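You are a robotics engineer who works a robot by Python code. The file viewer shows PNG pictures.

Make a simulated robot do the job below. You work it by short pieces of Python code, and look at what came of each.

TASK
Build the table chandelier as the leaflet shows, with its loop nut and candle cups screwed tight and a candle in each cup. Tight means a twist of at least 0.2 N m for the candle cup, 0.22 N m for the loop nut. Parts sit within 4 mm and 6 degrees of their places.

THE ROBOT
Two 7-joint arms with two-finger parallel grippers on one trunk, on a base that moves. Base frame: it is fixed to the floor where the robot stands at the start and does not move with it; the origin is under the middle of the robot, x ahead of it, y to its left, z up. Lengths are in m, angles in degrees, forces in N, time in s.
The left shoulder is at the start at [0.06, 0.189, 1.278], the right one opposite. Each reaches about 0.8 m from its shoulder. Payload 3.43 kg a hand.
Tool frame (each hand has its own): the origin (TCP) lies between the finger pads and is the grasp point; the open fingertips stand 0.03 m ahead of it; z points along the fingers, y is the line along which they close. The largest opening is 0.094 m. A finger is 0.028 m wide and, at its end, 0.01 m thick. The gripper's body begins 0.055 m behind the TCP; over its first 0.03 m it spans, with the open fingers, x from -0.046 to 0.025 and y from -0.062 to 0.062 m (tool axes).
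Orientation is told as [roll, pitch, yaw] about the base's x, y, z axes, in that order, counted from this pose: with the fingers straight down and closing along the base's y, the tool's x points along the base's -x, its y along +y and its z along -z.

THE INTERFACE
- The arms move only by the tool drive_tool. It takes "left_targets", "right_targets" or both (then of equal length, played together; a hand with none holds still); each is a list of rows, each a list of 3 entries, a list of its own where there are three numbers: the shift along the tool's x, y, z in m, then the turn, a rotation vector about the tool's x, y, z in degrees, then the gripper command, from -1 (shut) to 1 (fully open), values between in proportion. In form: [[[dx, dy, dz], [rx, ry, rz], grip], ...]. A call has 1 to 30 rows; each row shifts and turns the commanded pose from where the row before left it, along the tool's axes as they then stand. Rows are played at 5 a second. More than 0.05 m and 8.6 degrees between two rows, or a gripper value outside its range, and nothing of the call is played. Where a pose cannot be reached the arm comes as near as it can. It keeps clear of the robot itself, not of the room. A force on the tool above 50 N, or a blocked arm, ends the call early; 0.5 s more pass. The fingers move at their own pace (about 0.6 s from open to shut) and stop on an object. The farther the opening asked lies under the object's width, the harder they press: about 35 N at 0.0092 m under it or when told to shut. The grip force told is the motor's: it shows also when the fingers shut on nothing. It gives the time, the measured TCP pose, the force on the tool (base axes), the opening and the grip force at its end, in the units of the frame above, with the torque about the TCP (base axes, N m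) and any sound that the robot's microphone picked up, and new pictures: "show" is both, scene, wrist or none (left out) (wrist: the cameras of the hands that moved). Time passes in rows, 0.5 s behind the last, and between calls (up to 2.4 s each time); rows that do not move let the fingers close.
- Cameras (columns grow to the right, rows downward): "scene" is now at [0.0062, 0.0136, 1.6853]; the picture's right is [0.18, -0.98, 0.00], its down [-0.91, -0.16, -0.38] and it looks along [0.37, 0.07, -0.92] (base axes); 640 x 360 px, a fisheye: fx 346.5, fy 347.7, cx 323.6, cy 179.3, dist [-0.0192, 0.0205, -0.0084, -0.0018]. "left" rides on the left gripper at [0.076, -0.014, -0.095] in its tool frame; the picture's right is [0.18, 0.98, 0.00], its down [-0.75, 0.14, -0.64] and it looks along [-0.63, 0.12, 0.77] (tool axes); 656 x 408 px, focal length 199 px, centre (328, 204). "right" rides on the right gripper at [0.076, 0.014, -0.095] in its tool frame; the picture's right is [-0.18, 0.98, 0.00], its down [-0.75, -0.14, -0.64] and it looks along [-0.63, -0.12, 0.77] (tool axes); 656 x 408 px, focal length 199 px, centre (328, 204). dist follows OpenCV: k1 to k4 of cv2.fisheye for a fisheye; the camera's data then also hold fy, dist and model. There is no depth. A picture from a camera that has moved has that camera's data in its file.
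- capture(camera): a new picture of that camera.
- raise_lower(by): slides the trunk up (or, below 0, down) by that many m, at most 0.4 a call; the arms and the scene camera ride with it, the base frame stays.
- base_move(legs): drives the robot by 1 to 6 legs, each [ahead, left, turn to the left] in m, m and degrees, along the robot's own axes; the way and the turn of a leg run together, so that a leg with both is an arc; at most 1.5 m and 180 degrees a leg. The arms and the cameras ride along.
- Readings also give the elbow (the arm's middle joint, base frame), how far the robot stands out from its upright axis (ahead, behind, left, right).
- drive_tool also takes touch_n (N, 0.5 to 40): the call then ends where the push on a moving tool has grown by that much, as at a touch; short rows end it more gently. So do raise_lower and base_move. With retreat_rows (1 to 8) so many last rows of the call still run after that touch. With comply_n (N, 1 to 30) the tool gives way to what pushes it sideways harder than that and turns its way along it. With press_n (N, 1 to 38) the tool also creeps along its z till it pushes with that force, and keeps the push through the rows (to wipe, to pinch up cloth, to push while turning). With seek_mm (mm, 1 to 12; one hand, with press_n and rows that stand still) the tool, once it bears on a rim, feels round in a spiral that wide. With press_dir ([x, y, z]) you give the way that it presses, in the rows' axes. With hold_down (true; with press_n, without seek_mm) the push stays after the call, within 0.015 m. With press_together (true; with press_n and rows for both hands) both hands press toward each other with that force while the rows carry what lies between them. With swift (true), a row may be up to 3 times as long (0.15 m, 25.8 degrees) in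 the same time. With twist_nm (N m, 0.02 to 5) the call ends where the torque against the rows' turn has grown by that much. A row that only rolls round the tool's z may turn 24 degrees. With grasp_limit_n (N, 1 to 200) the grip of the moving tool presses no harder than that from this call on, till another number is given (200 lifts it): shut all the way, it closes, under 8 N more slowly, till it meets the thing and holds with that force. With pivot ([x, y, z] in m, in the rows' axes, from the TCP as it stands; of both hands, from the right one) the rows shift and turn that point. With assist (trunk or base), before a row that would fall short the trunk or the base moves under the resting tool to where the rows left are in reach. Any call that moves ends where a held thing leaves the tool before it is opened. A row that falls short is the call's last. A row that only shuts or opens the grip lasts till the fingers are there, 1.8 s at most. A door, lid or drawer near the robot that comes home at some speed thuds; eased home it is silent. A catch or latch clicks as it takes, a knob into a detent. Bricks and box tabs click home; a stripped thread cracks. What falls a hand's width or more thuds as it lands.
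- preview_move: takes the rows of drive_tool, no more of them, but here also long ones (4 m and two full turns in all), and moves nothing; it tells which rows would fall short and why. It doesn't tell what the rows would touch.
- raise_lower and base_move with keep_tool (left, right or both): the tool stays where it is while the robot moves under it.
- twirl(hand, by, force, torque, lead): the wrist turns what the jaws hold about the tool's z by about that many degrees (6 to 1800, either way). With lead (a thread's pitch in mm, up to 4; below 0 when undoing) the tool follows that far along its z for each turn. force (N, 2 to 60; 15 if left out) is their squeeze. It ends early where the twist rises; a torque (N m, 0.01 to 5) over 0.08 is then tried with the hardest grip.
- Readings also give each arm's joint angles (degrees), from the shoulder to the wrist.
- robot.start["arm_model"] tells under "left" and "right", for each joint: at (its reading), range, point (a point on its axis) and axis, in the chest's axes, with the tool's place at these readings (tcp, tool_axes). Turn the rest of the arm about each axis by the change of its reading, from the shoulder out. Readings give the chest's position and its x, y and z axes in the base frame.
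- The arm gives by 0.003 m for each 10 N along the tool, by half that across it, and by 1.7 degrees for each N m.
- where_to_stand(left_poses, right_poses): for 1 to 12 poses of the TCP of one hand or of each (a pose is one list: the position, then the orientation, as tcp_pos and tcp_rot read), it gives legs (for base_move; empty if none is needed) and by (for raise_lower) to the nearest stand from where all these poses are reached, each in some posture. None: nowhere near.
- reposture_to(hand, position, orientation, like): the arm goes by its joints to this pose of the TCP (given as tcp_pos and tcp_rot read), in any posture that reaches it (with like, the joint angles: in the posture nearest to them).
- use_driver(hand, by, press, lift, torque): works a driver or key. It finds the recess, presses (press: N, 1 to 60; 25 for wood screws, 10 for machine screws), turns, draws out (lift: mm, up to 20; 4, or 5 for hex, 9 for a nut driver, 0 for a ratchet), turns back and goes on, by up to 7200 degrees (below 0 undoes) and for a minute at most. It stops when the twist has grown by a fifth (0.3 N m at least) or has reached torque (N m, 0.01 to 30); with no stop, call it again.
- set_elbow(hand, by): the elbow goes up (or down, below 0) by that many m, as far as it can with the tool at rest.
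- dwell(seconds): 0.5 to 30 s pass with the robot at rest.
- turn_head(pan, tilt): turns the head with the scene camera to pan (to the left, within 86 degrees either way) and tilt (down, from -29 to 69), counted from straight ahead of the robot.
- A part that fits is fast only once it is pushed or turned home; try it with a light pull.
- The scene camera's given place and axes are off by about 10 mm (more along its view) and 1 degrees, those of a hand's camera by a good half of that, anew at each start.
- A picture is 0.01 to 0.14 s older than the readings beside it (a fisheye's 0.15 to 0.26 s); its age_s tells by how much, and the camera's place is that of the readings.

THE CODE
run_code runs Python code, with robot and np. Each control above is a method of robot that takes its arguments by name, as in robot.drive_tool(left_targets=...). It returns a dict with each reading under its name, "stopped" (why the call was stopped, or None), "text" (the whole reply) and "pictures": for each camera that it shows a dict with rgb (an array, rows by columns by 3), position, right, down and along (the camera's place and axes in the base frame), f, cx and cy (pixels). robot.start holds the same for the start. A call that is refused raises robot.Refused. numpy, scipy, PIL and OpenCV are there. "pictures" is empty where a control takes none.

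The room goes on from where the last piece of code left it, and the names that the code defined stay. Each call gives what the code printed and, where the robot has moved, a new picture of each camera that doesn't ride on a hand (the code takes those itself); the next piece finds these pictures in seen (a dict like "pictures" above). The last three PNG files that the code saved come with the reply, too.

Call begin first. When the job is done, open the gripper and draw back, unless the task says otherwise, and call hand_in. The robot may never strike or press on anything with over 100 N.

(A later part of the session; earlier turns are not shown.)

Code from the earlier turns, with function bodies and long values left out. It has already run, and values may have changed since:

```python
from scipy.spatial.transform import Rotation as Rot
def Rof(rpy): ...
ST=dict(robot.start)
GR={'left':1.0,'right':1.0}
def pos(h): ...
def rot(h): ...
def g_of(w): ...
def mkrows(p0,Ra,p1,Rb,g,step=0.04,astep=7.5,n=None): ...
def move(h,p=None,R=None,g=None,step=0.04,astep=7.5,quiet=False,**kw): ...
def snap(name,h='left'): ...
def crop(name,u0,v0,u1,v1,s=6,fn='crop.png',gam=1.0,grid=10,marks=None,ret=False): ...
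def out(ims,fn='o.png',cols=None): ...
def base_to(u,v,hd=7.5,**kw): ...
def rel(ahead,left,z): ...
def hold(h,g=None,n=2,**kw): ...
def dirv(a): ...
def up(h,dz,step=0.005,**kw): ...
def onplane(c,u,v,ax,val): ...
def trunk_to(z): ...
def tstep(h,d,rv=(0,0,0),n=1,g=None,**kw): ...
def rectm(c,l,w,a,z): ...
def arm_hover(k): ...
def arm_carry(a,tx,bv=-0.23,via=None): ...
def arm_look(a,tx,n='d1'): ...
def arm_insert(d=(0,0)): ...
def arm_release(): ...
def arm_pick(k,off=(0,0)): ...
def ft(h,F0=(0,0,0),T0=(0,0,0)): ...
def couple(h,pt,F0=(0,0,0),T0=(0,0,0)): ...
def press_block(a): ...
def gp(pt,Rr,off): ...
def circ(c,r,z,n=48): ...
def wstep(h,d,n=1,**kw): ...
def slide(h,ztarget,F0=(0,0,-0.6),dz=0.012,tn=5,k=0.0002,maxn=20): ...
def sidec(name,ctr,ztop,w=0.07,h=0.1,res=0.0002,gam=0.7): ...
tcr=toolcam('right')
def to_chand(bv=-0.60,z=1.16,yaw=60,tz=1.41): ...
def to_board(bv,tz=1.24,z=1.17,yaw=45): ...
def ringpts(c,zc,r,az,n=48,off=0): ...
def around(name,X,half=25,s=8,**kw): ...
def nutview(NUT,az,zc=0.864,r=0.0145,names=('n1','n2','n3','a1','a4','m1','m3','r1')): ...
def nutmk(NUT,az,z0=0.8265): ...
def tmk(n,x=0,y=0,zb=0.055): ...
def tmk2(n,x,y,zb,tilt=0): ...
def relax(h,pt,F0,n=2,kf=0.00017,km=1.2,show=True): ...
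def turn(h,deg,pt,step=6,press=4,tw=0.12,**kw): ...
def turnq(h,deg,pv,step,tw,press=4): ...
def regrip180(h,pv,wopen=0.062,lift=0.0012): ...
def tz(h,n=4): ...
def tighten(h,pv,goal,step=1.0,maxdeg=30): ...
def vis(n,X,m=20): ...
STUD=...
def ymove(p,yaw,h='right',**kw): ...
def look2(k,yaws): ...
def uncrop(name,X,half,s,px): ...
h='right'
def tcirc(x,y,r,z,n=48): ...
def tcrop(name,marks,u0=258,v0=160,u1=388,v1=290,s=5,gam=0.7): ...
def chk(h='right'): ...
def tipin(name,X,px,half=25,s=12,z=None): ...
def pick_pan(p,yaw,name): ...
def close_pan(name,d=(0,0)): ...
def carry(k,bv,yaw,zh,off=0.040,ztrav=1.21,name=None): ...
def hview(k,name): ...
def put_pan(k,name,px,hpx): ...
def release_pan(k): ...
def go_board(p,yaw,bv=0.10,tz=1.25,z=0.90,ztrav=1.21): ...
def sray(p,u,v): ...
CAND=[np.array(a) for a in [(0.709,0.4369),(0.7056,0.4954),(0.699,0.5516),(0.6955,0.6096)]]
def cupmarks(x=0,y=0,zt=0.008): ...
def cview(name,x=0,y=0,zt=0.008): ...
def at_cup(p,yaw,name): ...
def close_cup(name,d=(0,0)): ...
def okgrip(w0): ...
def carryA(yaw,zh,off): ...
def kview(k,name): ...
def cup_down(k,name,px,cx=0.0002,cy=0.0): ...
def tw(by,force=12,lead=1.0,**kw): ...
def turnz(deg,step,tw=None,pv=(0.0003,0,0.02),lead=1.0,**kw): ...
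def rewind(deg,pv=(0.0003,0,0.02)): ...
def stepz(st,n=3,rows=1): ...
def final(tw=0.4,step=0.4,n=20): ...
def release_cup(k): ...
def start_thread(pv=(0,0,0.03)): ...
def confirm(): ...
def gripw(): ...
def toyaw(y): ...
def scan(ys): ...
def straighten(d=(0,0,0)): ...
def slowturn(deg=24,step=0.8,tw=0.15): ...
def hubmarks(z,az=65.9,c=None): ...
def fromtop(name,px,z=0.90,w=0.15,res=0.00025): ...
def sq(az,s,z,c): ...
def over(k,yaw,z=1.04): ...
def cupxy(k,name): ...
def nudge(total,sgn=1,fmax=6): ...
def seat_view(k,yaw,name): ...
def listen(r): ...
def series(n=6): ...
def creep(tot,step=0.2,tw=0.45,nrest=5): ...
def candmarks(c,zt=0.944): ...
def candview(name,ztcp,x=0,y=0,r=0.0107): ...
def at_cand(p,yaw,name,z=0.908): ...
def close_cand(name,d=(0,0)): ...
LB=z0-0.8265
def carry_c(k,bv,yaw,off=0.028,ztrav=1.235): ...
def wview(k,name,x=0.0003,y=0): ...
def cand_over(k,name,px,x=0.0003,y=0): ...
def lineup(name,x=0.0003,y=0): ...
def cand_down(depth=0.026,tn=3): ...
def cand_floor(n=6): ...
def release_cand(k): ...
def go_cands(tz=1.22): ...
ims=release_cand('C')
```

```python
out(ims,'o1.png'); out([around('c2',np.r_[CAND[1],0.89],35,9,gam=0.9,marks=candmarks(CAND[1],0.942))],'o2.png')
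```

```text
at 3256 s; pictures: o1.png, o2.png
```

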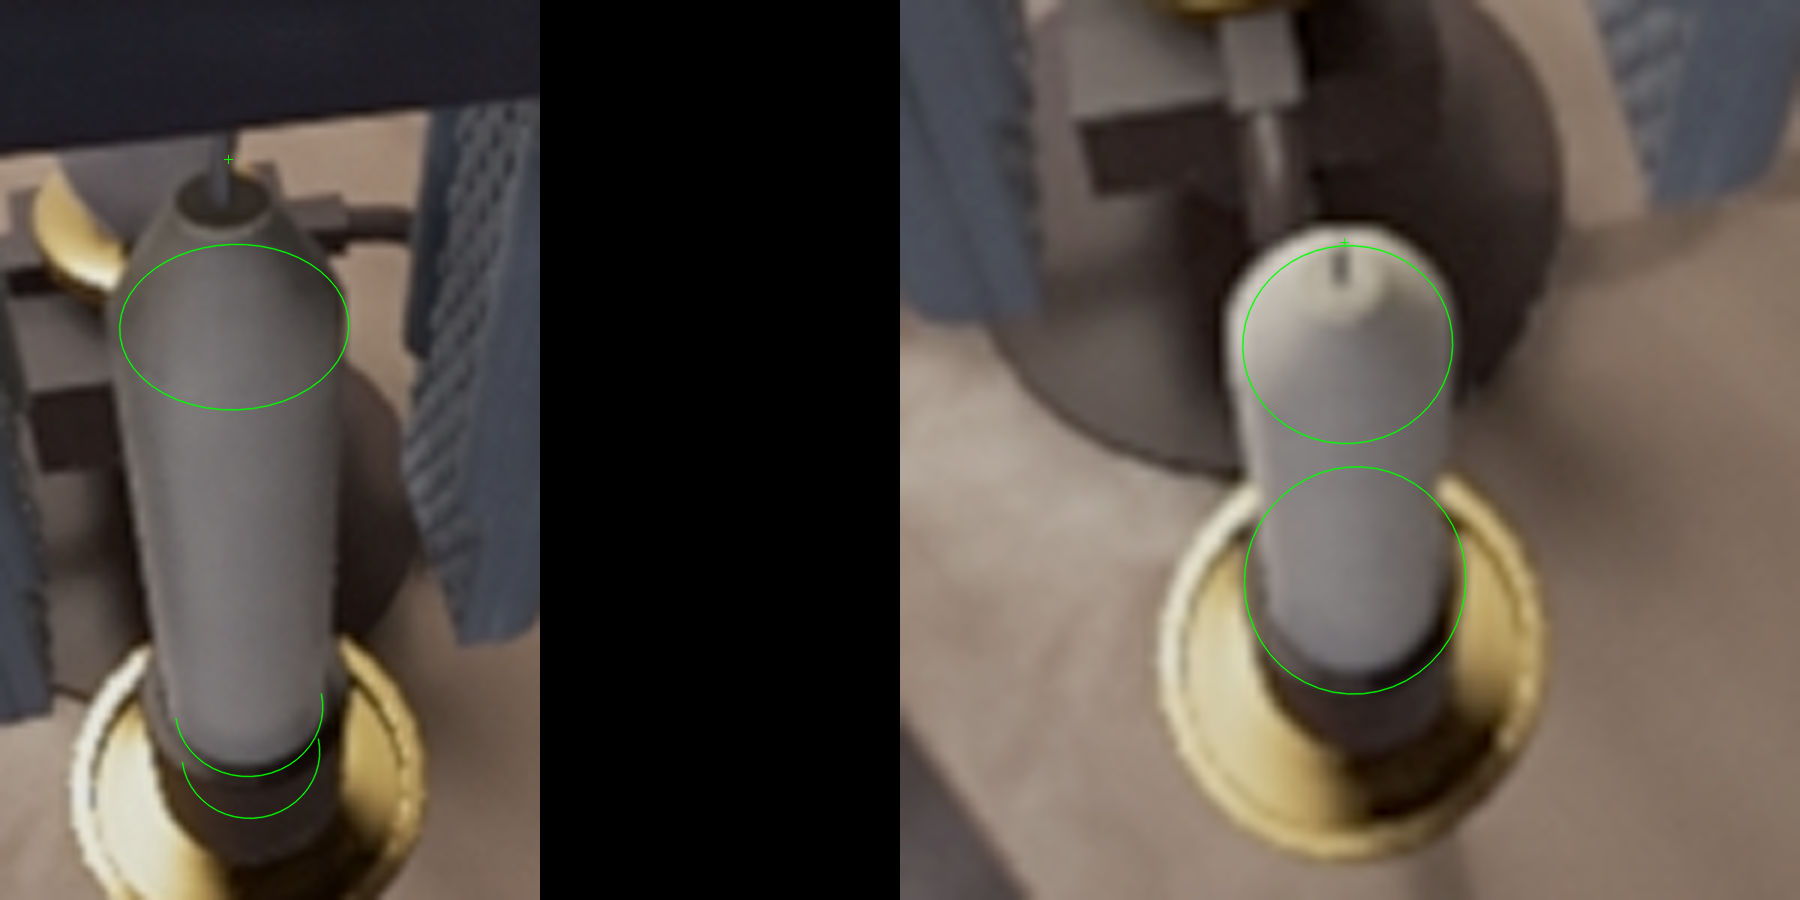

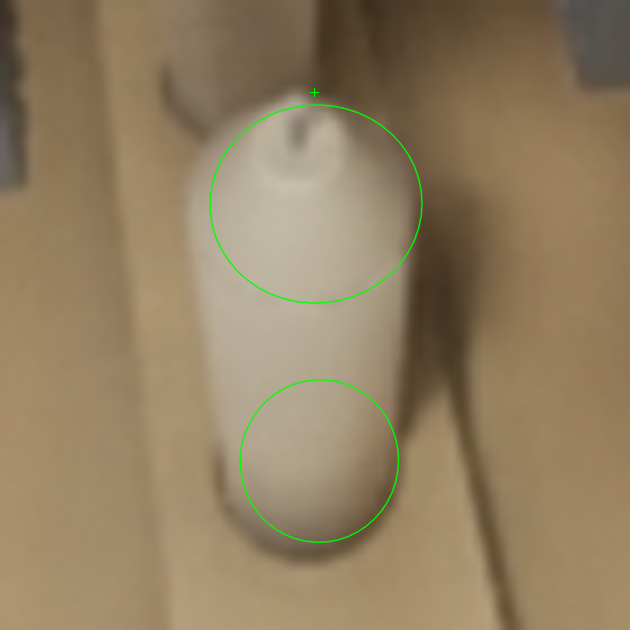

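```python
out([at_cand(np.array([0.7040,0.4945]),94.5,'w2')])
```

```text
right p [0.7055 0.4952 0.9057] rpy [0.0, 0.0, 94.4] F [-0.7, -0.6, -0.6] T [-0.01, 0.03, 0.03] w 0.0418 gf 0.0 | stop: None
[67.5, 64.0, 18.2, 52.6, 0.0, 44.9, -64.6]
at 3261 s; pictures: scene, o.png
```

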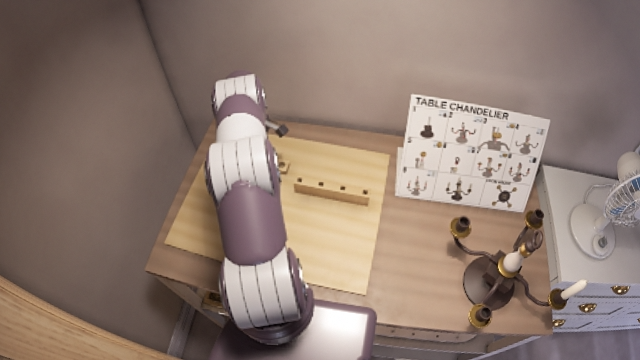

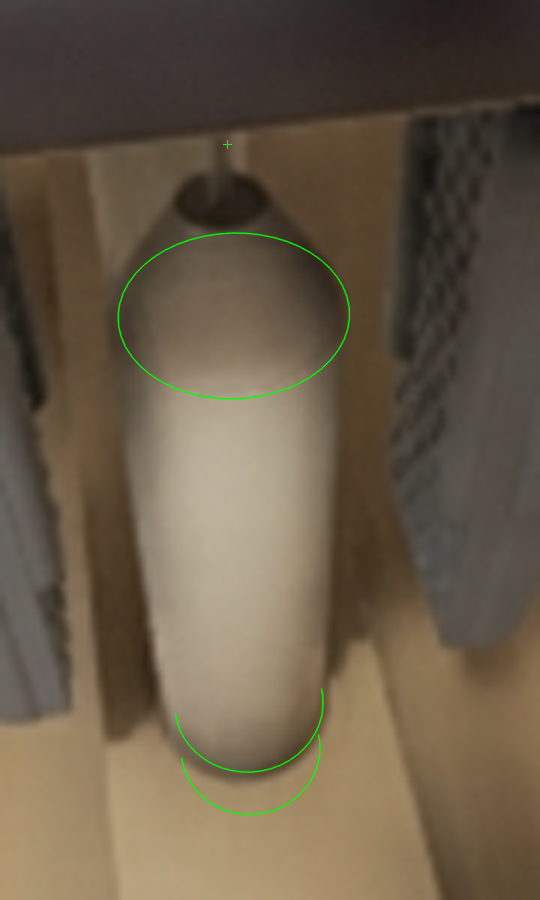

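```python
def take_cand(name,d):
    global LB
    z0,ims=close_cand(name,d); w0=ST['right_grip_width']
    up(h,0.012,0.003,quiet=True); okgrip(w0); up(h,0.03,0.006,quiet=True); okgrip(w0)
    snap(name+'d','right'); LB=z0-0.8265; print('LB',LB)
    out([ims[0],candview(name+'d',z0)])
take_cand('w2',(0,0.0004))
```

```text
right p [0.7053 0.4956 0.9058] rpy [0.2, -0.1, 95.1] F [-0.3, 0.8, -0.2] T [0.0, 0.03, 0.01] w 0.0209 gf 20.2 | stop: None
right p [0.7048 0.4962 0.9147] rpy [0.2, -0.1, 95.1] F [0.4, 0.2, -0.7] T [0.01, 0.02, 0.03] w 0.0209 gf 20.9 | stop: None
right p [0.7049 0.4963 0.9147] rpy [0.2, -0.1, 95.1] F [0.2, 0.4, 0.5] T [0.02, 0.0, -0.01] w 0.0209 gf 20.7 | stop: None
grip 0.0209 17.7 [0.706  0.4956 0.9272] [0.3, -0.1, 95.1]
grip 0.0209 18.1 [0.7049 0.4968 0.9564] [0.2, -0.1, 95.1]
LB 0.07930000000000004
at 3273 s; pictures: scene, o.png
```

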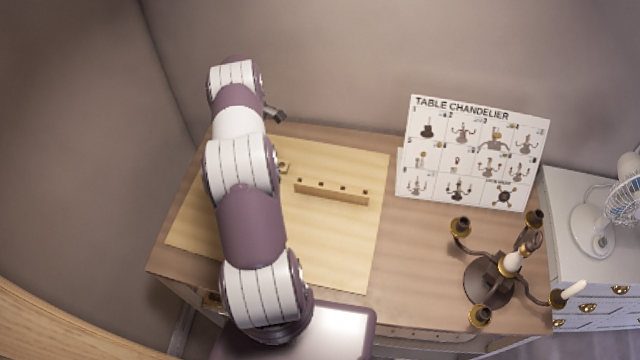

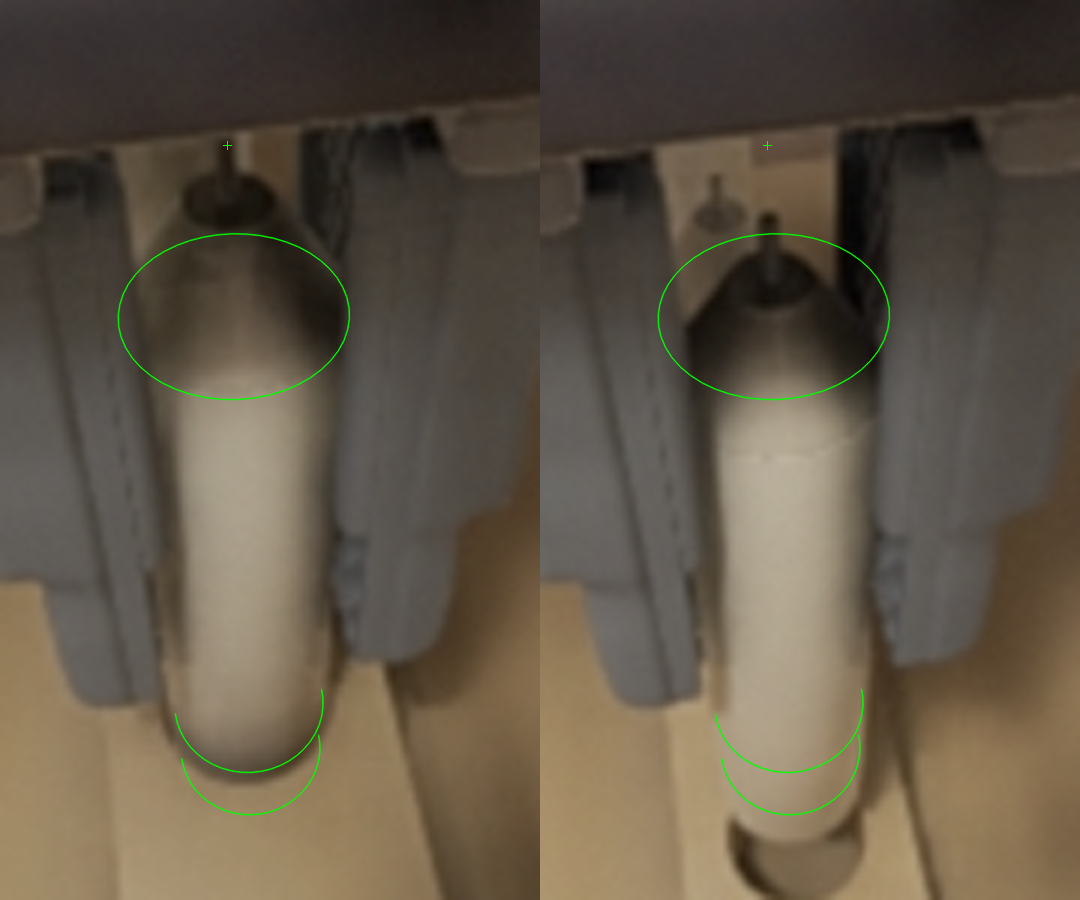

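```python
def cz(px,x): return onplane(tcr,280+(px[0]+.5)/6,135+(px[1]+.5)/6,0,x)
print('cone flat before',cz((230,200),0),'after',cz((232,279),0))
print('foot near edge after',cz((252,842),0.0109), 'candle 1',cz((250,820),0.0109))
```

```text
cone flat before [ 0.     -0.0001 -0.0295] after [ 0.      0.     -0.0203]
foot near edge after [0.0109 0.0017 0.0898] candle 1 [0.0109 0.0018 0.0806]
at 3273 s; pictures: none, as the robot has not moved
```

```python
LB=0.0888
carry_c('D',-0.62,65.6,ztrav=1.245); wview('D','wD',0.0005)
```

```text
grip 0.0209 18.0 [0.7045 0.4958 1.0401] [0.2, -0.1, 95.1]
grip 0.0209 18.0 [0.4582 0.459  1.0613] [-0.2, -0.2, 59.5]
grip 0.0209 17.9 [0.4324 0.5137 1.2461] [0.0, 0.2, 45.1]
base [ 0.0776 -0.6175 96.5   ] None chest z 1.4073
grip 0.0209 18.1 [ 0.5236 -0.2452  1.2457] [0.0, 0.2, 44.0]
grip 0.0209 18.0 [ 0.6736 -0.2692  1.1216] [0.2, -0.1, 65.5]
right p [ 0.6746 -0.2674  1.0842] rpy [0.2, 0.0, 65.5] F [-0.5, -0.2, -0.1] T [-0.01, -0.01, -0.01] w 0.0209 gf 18.4 | stop: None
    right joints allow a turn about the tool's z of: [200.0, -140.0] / stops so far: 1
[59.6, 47.4, 27.9, 80.7, 0.5, 24.1, -29.2]
at 3296 s; pictures: scene, o.png
```

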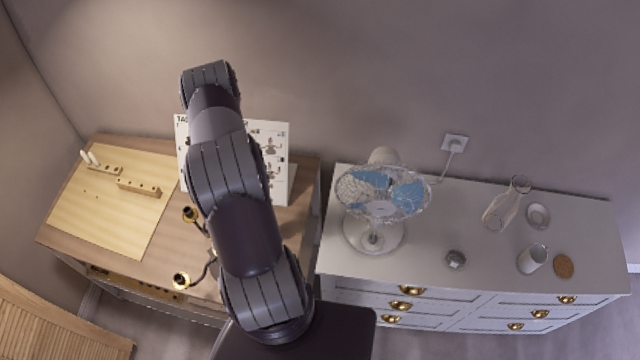

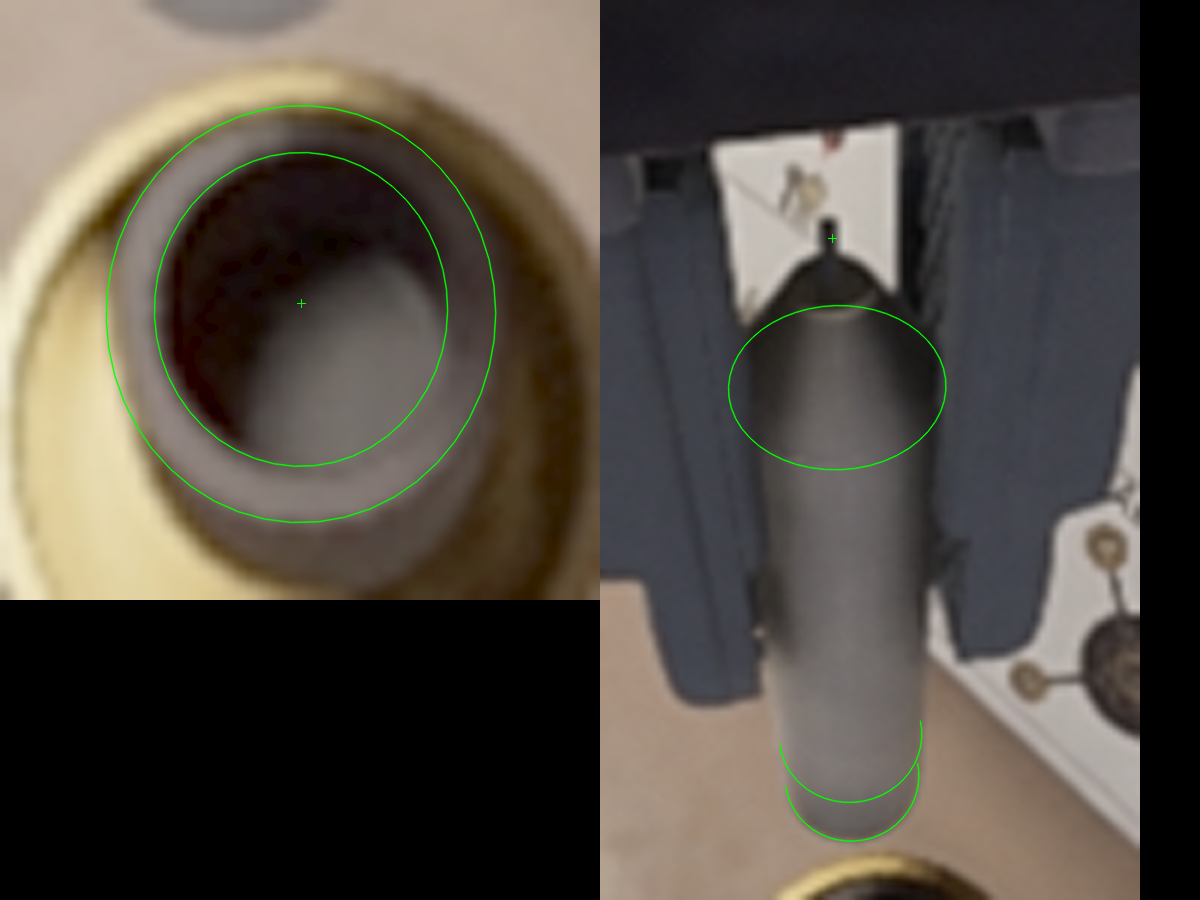

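```python
out([cand_over('D','wD',(310,305),x=0.0005)])
```

```text
tip world [ 0.6632 -0.2942  0.988 ] tool [ 0.0292 -0.0005  0.0962]
[ 0.6632 -0.2946  1.0778] [-0.1, 0.2, 65.6] [-0.9, -0.2, -0.2]
at 3299 s; pictures: scene, o.png
```

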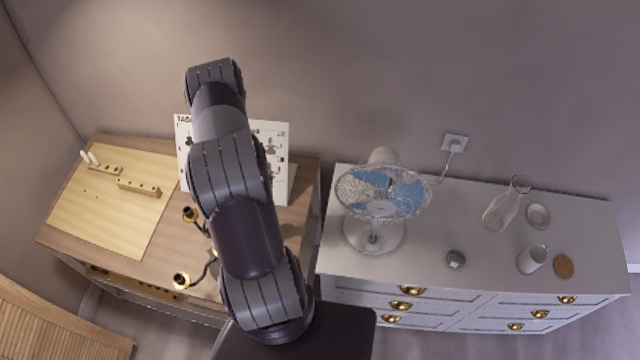

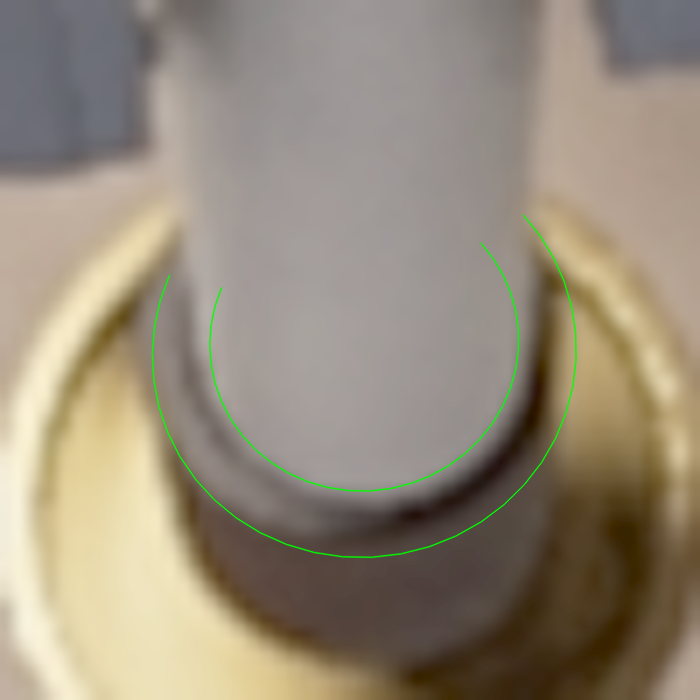

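```python
tstep(h,[-0.0007,0.0012,0],quiet=True); out([lineup('wD3',0.0005)])
```

```text
[ 0.6628 -0.2934  1.0784] [-0.1, 0.2, 65.6] [-0.5, 0.2, -1.1]
at 3300 s; pictures: scene, o.png
```

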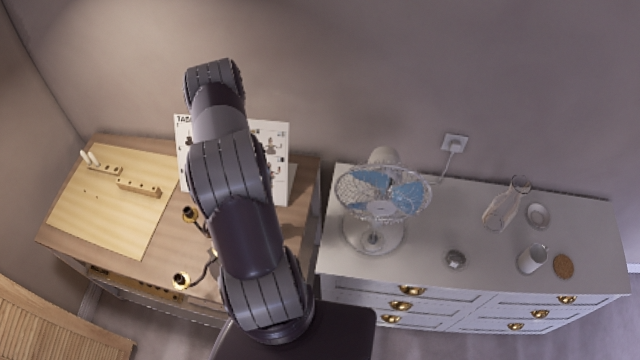

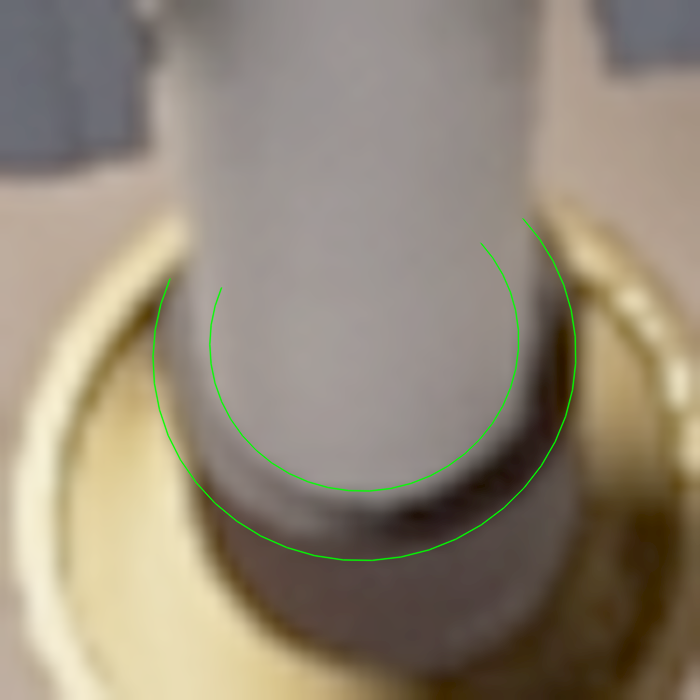

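```python
r=cand_down(0.023)
if pos(h)[2]-LB<0.972: print(cand_floor())
out([lineup('wD4',0.0005)])
```

```text
foot z 0.9845 STOP [ 0.6635 -0.2921  1.0733] [2.2, 1.3, -1.0] [0.08, -0.21, 0.01] 0.0209 []
[ 0.6634 -0.2922  1.0733] [-0.1, 0.1, 65.6] [2.0, 0.6, 0.4]
at 3303 s; pictures: scene, o.png
```

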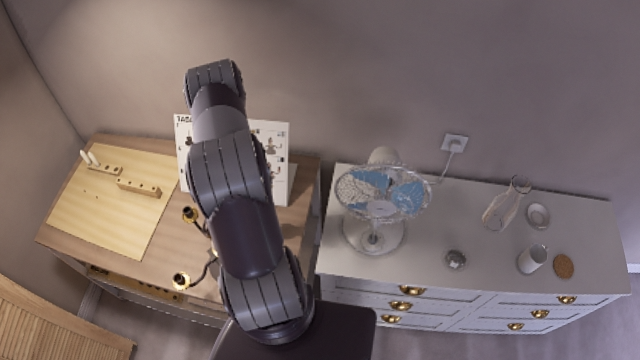

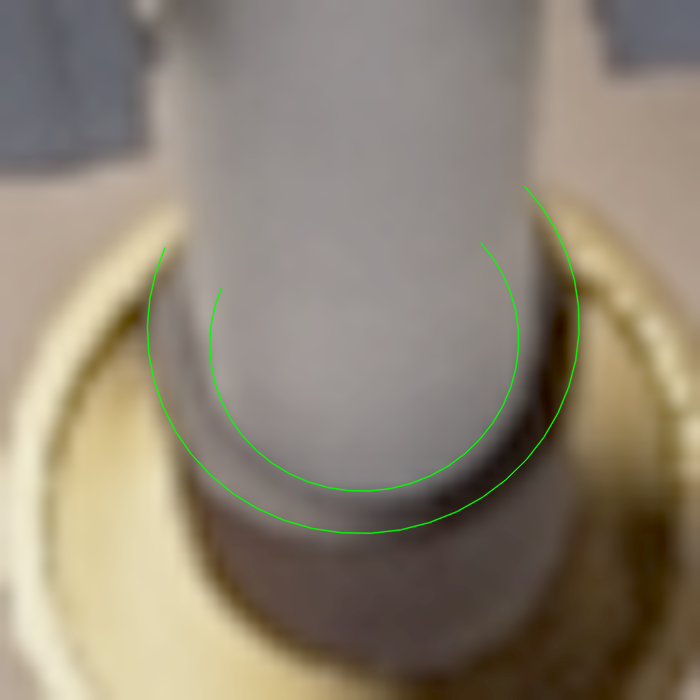

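```python
def cand_in(maxn=8):
    for i in range(maxn):
        hold(h,n=4,quiet=True); F=np.array(ST['right_contact_force'])
        if np.hypot(*F[:2])>1.0: wstep(h,[F[0]*0.00035,F[1]*0.00035,0],quiet=True)
        rem=pos(h)[2]-LB-0.9665
        if rem<0.001: break
        cand_down(min(rem,0.010))
    return cand_floor()
print(cand_in())
```

```text
foot z 0.9760  [ 0.6627 -0.2935  1.0648] [0.9, -0.2, -0.4] [0.05, -0.09, 0.03] 0.0209 []
foot z 0.9695 STOP [ 0.663  -0.2933  1.0583] [1.5, -0.4, 0.1] [0.03, -0.03, 0.01] 0.0209 []
foot z 0.9653  [ 0.6624 -0.2928  1.0541] [-0.6, 0.6, 0.7] [0.0, -0.02, 0.01] 0.0209 []
foot z 0.9651 [0.8, 0.7, 2.0] [0.03, 0.03, -0.02]
foot z 0.9651 [1.3, -0.3, 2.3] [-0.03, -0.04, 0.02]
True
at 3317 s; pictures: scene
```

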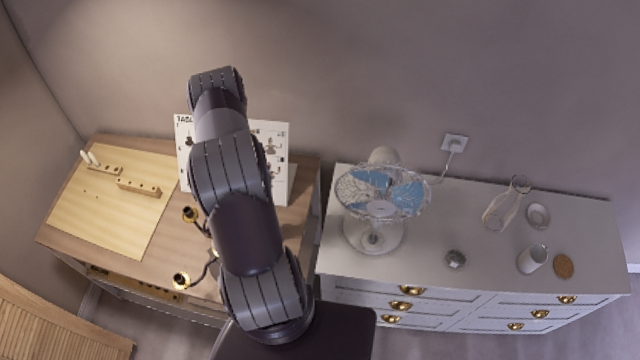

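```python
ims=release_cand('D')
go_cands(1.24)
ymove(np.r_[CAND[2],0.99],94.5,g=g_of(0.042),step=0.03); snap('c3','right'); print(ST['right_joint angles'])
out(ims,'o1.png'); out([around('c3',np.r_[CAND[2],0.89],35,9,gam=0.9,marks=candmarks(CAND[2],0.942)),around('c3',np.r_[CAND[3],0.89],35,9,gam=0.9,marks=candmarks(CAND[3],0.942))],'o2.png')
```

```text
base [ 0.0925  0.1232 95.9   ] None chest z 1.4073
base [ 0.0889  0.1378 97.3   ] None chest z 1.4058
right p [0.6985 0.5526 0.9894] rpy [0.2, 0.2, 94.6] F [-0.2, 0.3, 0.2] T [0.04, 0.01, -0.04] w 0.0419 gf 0.0 | stop: None
    right joints allow a turn about the tool's z of: [230.0, -110.0] / stops so far: 1
[62.0, 65.3, 9.1, 49.9, -0.1, 55.9, -59.1]
at 3336 s; pictures: scene, o1.png, o2.png
```

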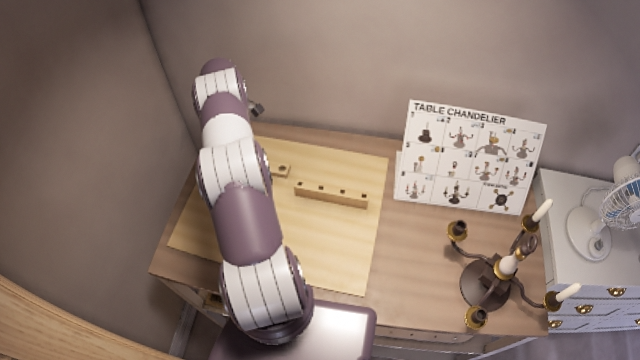

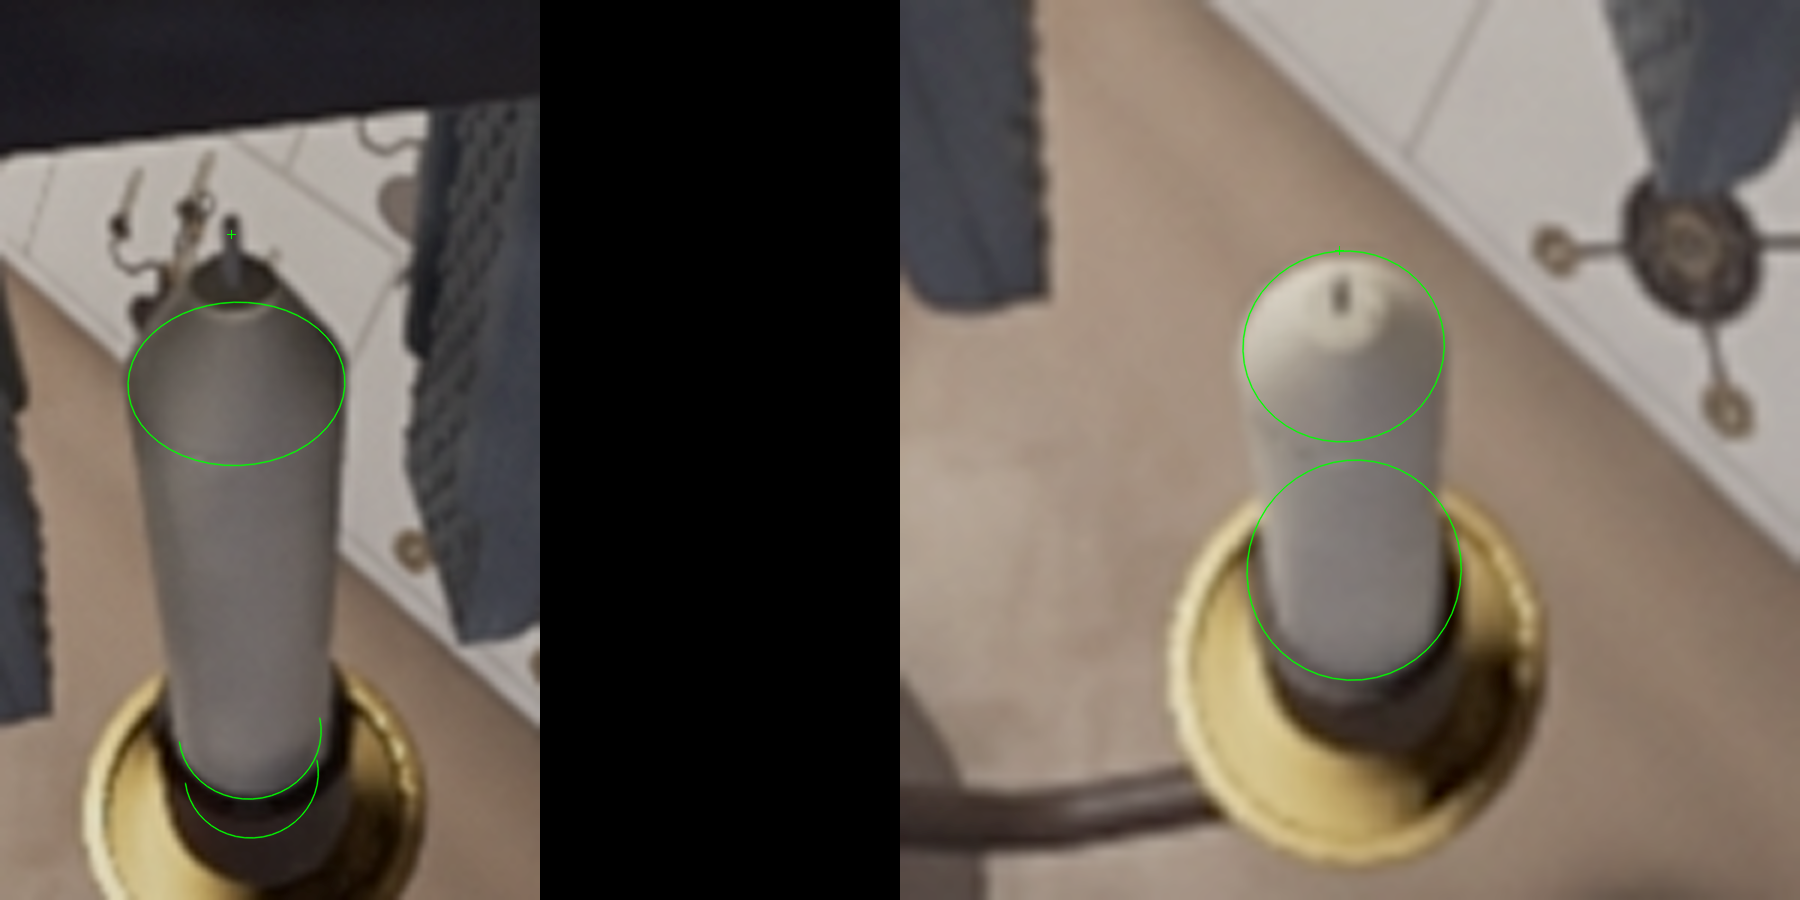

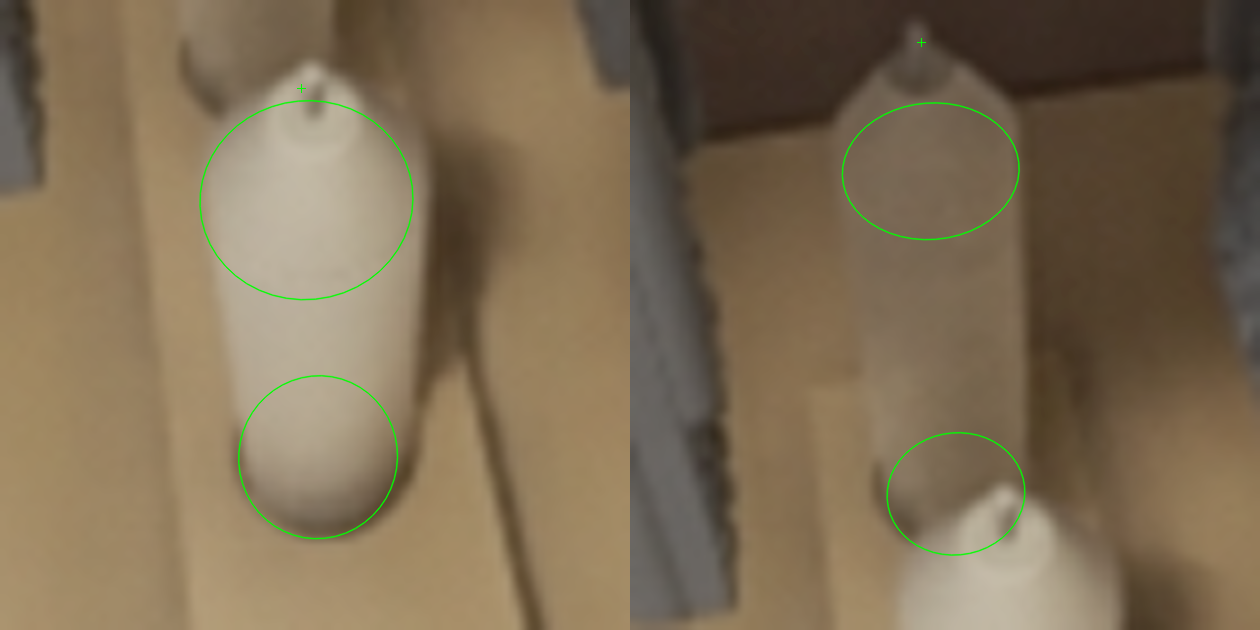

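```python
out([at_cand(np.array([0.7000,0.5538]),94.5,'w3')])
```

```text
right p [0.7009 0.5536 0.9088] rpy [0.1, 0.1, 94.6] F [-0.4, -0.2, -0.4] T [-0.04, -0.01, 0.02] w 0.0419 gf 0.0 | stop: None
[61.9, 77.7, 8.2, 41.9, -0.1, 52.3, -59.0]
at 3341 s; pictures: scene, o.png
```

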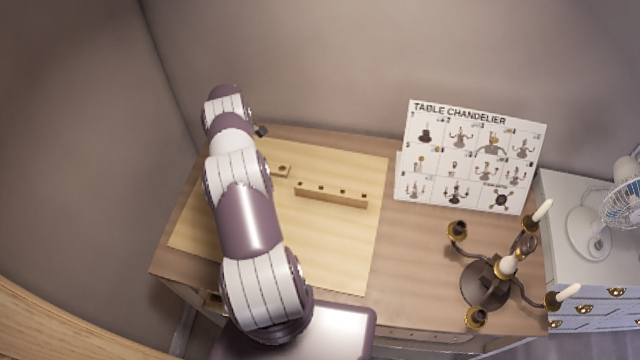

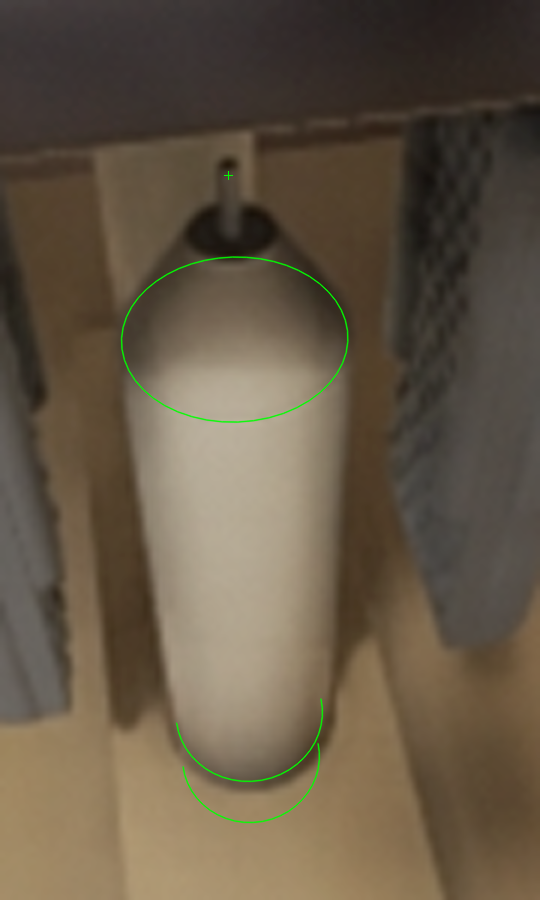

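```python
take_cand('w3',(0,0)); print(ST['right_joint angles'])
```

```text
right p [0.6995 0.5536 0.9081] rpy [0.0, 0.1, 94.6] F [-0.8, -0.3, 0.3] T [0.02, 0.0, -0.01] w 0.0203 gf 20.7 | stop: None
right p [0.6997 0.5544 0.9175] rpy [0.0, 0.1, 94.6] F [0.9, 0.8, -0.3] T [0.0, 0.0, -0.02] w 0.0203 gf 20.6 | stop: None
right p [0.6997 0.5544 0.9174] rpy [0.1, 0.1, 94.6] F [0.7, -0.5, -0.4] T [-0.01, 0.01, 0.02] w 0.0203 gf 20.7 | stop: None
grip 0.0203 20.9 [0.6997 0.5539 0.9278] [0.1, 0.1, 94.6]
grip 0.0203 20.7 [0.7    0.5538 0.9582] [0.1, 0.1, 94.6]
LB 0.0816
[61.9, 69.6, 9.1, 47.0, -0.1, 54.3, -59.1]
at 3352 s; pictures: scene, o.png
```

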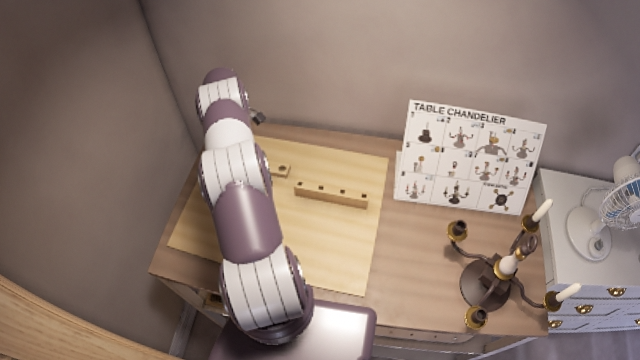

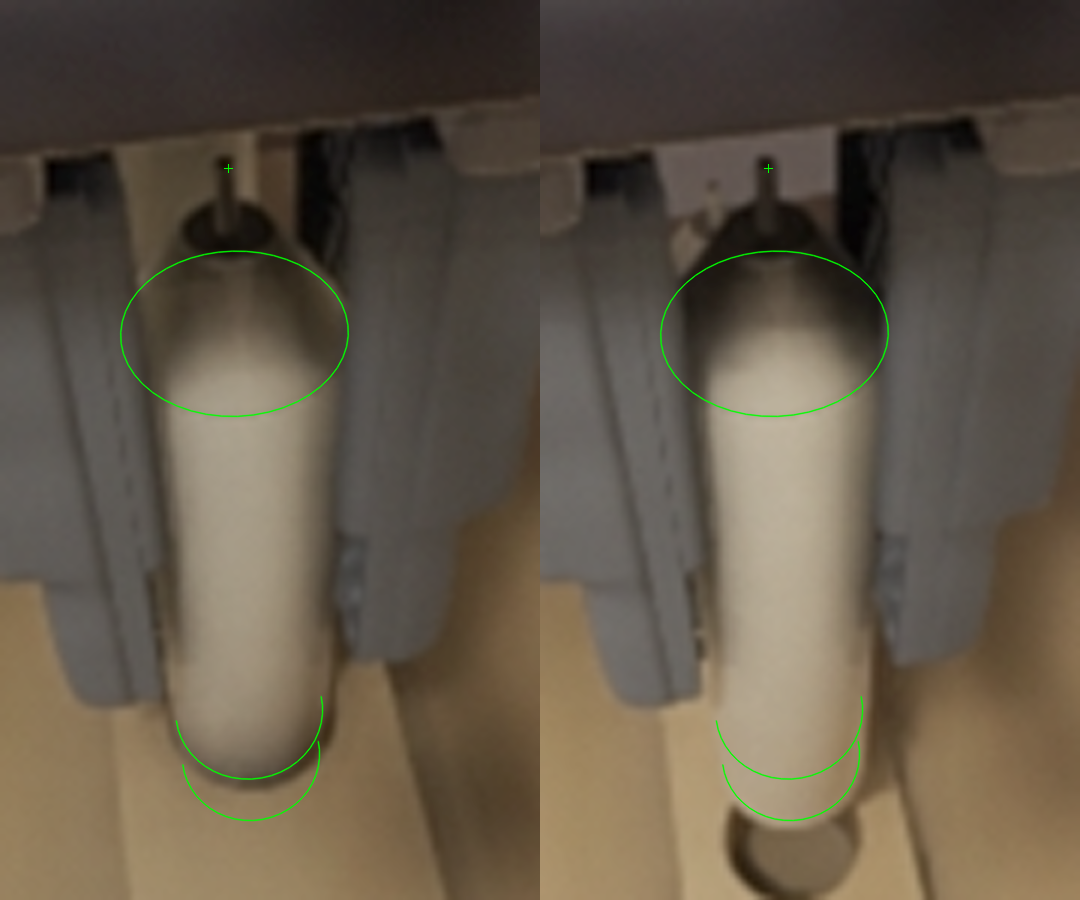

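```python
wstep(h,[-0.04,-0.04,0.035],n=4,quiet=True); LB=0.082
carry_c('B',-0.66,65.6,ztrav=1.24); wview('B','wB',0.0007)
```

```text
grip 0.0203 21.1 [0.6591 0.5151 1.0398] [0.0, 0.1, 94.6]
grip 0.0203 20.3 [0.455  0.446  1.0604] [-0.1, 0.0, 59.9]
grip 0.0203 20.5 [0.4264 0.5062 1.2411] [0.4, 0.0, 45.0]
base [ 0.0851 -0.6591 96.5   ] None chest z 1.4091
grip 0.0203 20.2 [ 0.5305 -0.2889  1.2409] [0.4, 0.0, 44.1]
grip 0.0203 20.3 [ 0.3906 -0.1389  1.1189] [-0.1, -0.1, 65.3]
right p [ 0.3901 -0.1377  1.0751] rpy [-0.1, 0.4, 65.9] F [-0.1, 0.3, 0.6] T [-0.03, 0.0, 0.0] w 0.0203 gf 20.4 | stop: None
    right joints allow a turn about the tool's z of: [150.0, -190.0] / stops so far: 1
[12.1, 51.3, 24.4, 80.9, -0.1, 23.7, 18.9]
at 3375 s; pictures: scene, o.png
```

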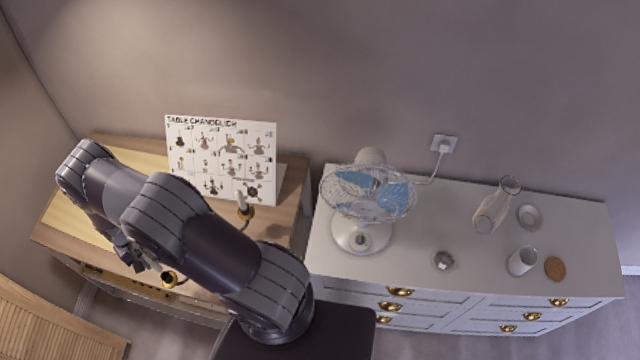

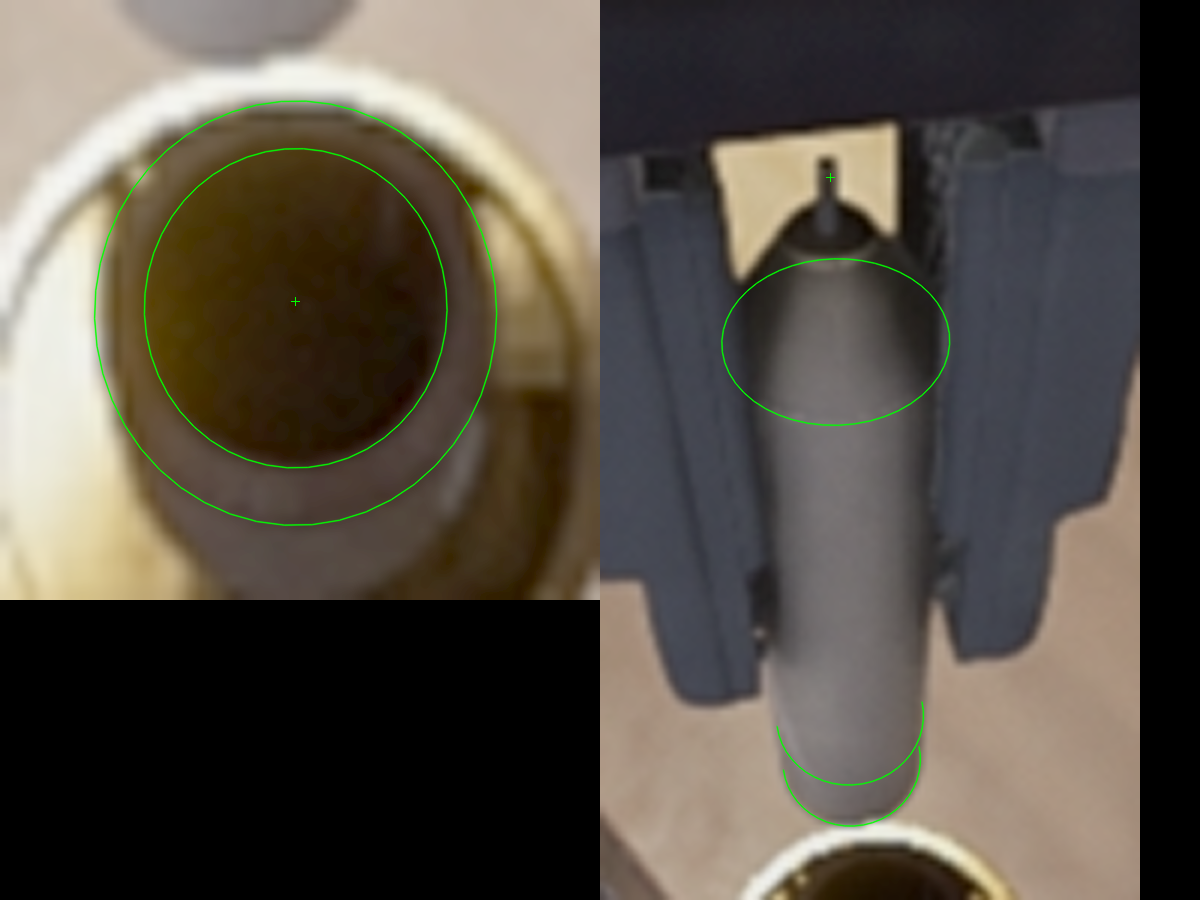

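```python
out([cand_over('B','wB',(293,297),x=0.0006)])
```

```text
tip world [ 0.3784 -0.1634  0.988 ] tool [0.0266 0.0004 0.0873]
[ 0.3797 -0.1617  1.0745] [-0.1, 0.3, 65.9] [0.7, -0.3, -0.3]
at 3377 s; pictures: scene, o.png
```

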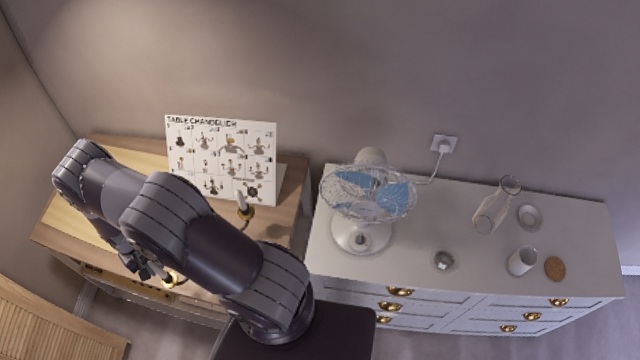

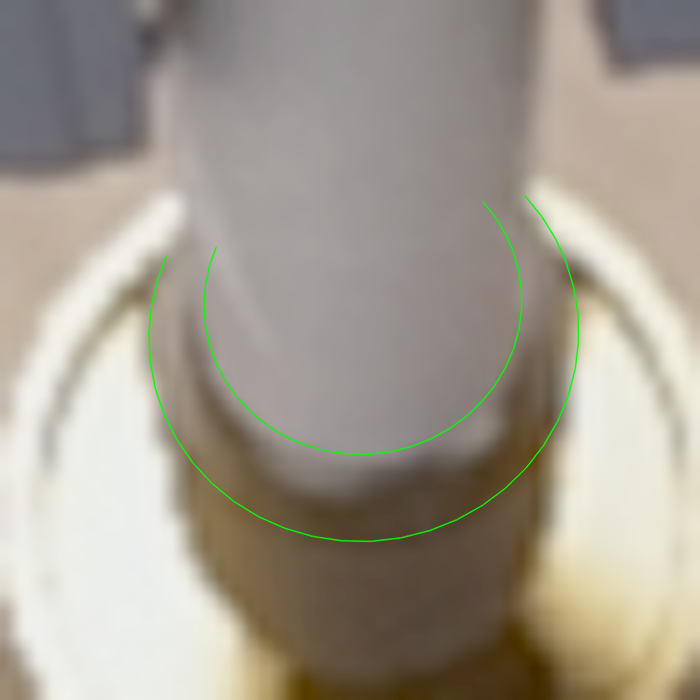

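```python
tstep(h,[0.0003,0.0003,0],quiet=True)
r=cand_down(0.012)
if pos(h)[2]-LB<0.9862: print(cand_in())
out([lineup('wB3',0.0006)])
```

```text
foot z 0.9804 STOP [ 0.3793 -0.1619  1.0624] [1.6, -0.7, -1.2] [-0.02, -0.11, 0.01] 0.0203 []
foot z 0.9705  [ 0.3797 -0.1609  1.0525] [-0.4, 0.8, 0.6] [0.06, -0.03, 0.01] 0.0203 []
foot z 0.9661  [ 0.3789 -0.1619  1.0481] [0.3, 0.7, -0.8] [0.03, -0.07, 0.0] 0.0203 []
foot z 0.9659 [-0.6, 1.3, 0.6] [0.03, -0.01, 0.0]
foot z 0.9656 [0.1, 1.0, 2.0] [0.02, -0.02, 0.0]
foot z 0.9640 [0.1, 0.5, 3.9] [-0.01, -0.05, 0.01]
True
[ 0.3785 -0.162   1.046 ] [0.2, 0.5, 65.9] [0.0, 0.3, 2.7]
at 3394 s; pictures: scene, o.png
```

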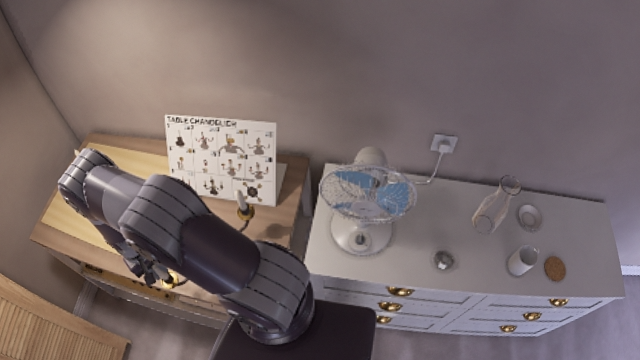

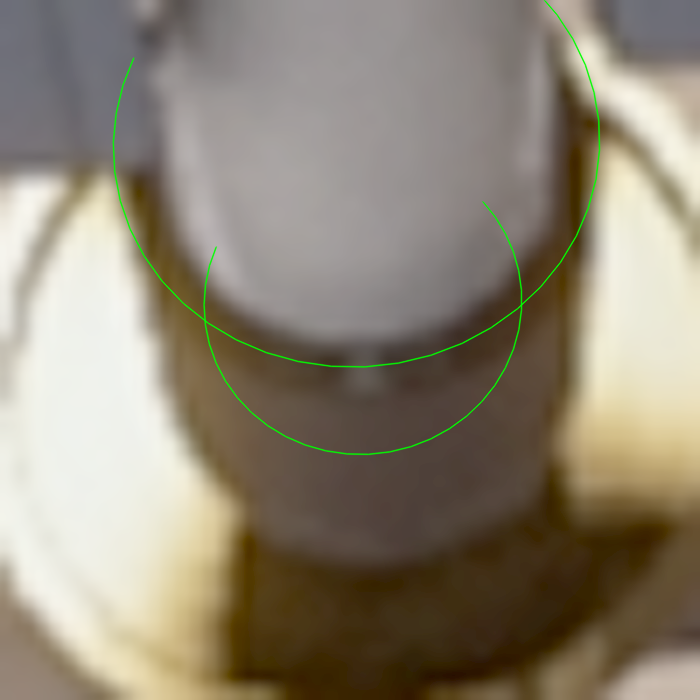

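```python
ims=release_cand('B')
go_cands(1.22)
sh=rel(0.06,-0.189,0)[:2]; c4=np.array([0.6950,0.6115]); print(sh,np.linalg.norm(c4-sh),np.degrees(np.arctan2(*(c4-sh)[::-1])))
Y4=36.0
def Rt(yaw,tilt): return Rof([0,0,yaw])@Rot.from_rotvec([0,np.radians(-tilt),0]).as_matrix()
print(Rt(Y4,8)[:,2])
ymove(np.r_[c4-0.06*dirv(Y4),1.0],Y4,g=g_of(0.042),step=0.03); snap('c4','right'); print(ST['right_joint angles'])
for t in (4,6,8):
    for z in (0.908,0.95,0.985):
        r=robot.preview_move(right_targets=mkrows(pos(h),rot(h),np.r_[c4,z],Rt(Y4,t),GR[h])); print(t,z,r['text'][:140].replace('\n',' | '))
out(ims,'o1.png'); out([around('c4',np.r_[c4,0.89],35,9,gam=0.9,marks=candmarks(c4,0.942)),crop('c4',128,60,528,400,2,ret=True,gam=0.8)],'o2.png')
```

```text
base [ 0.0813  0.0884 97.2   ] None chest z 1.4094
base [ 0.0878  0.1352 97.3   ] None chest z 1.4087
[0.2492 0.2287] 0.5875474358239962 40.65273041557241
[ 0.1126  0.0818 -0.9903]
right p [0.6461 0.5785 0.9996] rpy [0.2, 0.3, 36.1] F [0.8, -0.3, -0.2] T [0.04, -0.01, -0.01] w 0.0417 gf 0.0 | stop: None
    right joints allow a turn about the tool's z of: [160.0, -170.0] / stops so far: 1
[56.0, 56.3, 10.5, 60.7, 0.2, 52.6, 5.2]
4 0.908 every row is in reach
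4 0.95 right hand would fall short: row 2 (row 2: joint 6 at its end (1 is at the shoulder); short by 0.007 m and 0.0 degrees; the last pose is in 
4 0.985 right hand would fall short: row 2 (row 2: joint 6 at its end (1 is at the shoulder); short by 0.021 m and 1.0 degrees; the last pose is in 
6 0.908 every row is in reach
6 0.95 every row is in reach
6 0.985 every row is in reach
8 0.908 every row is in reach
8 0.95 every row is in reach
8 0.985 every row is in reach
at 3414 s; pictures: scene, o1.png, o2.png
```

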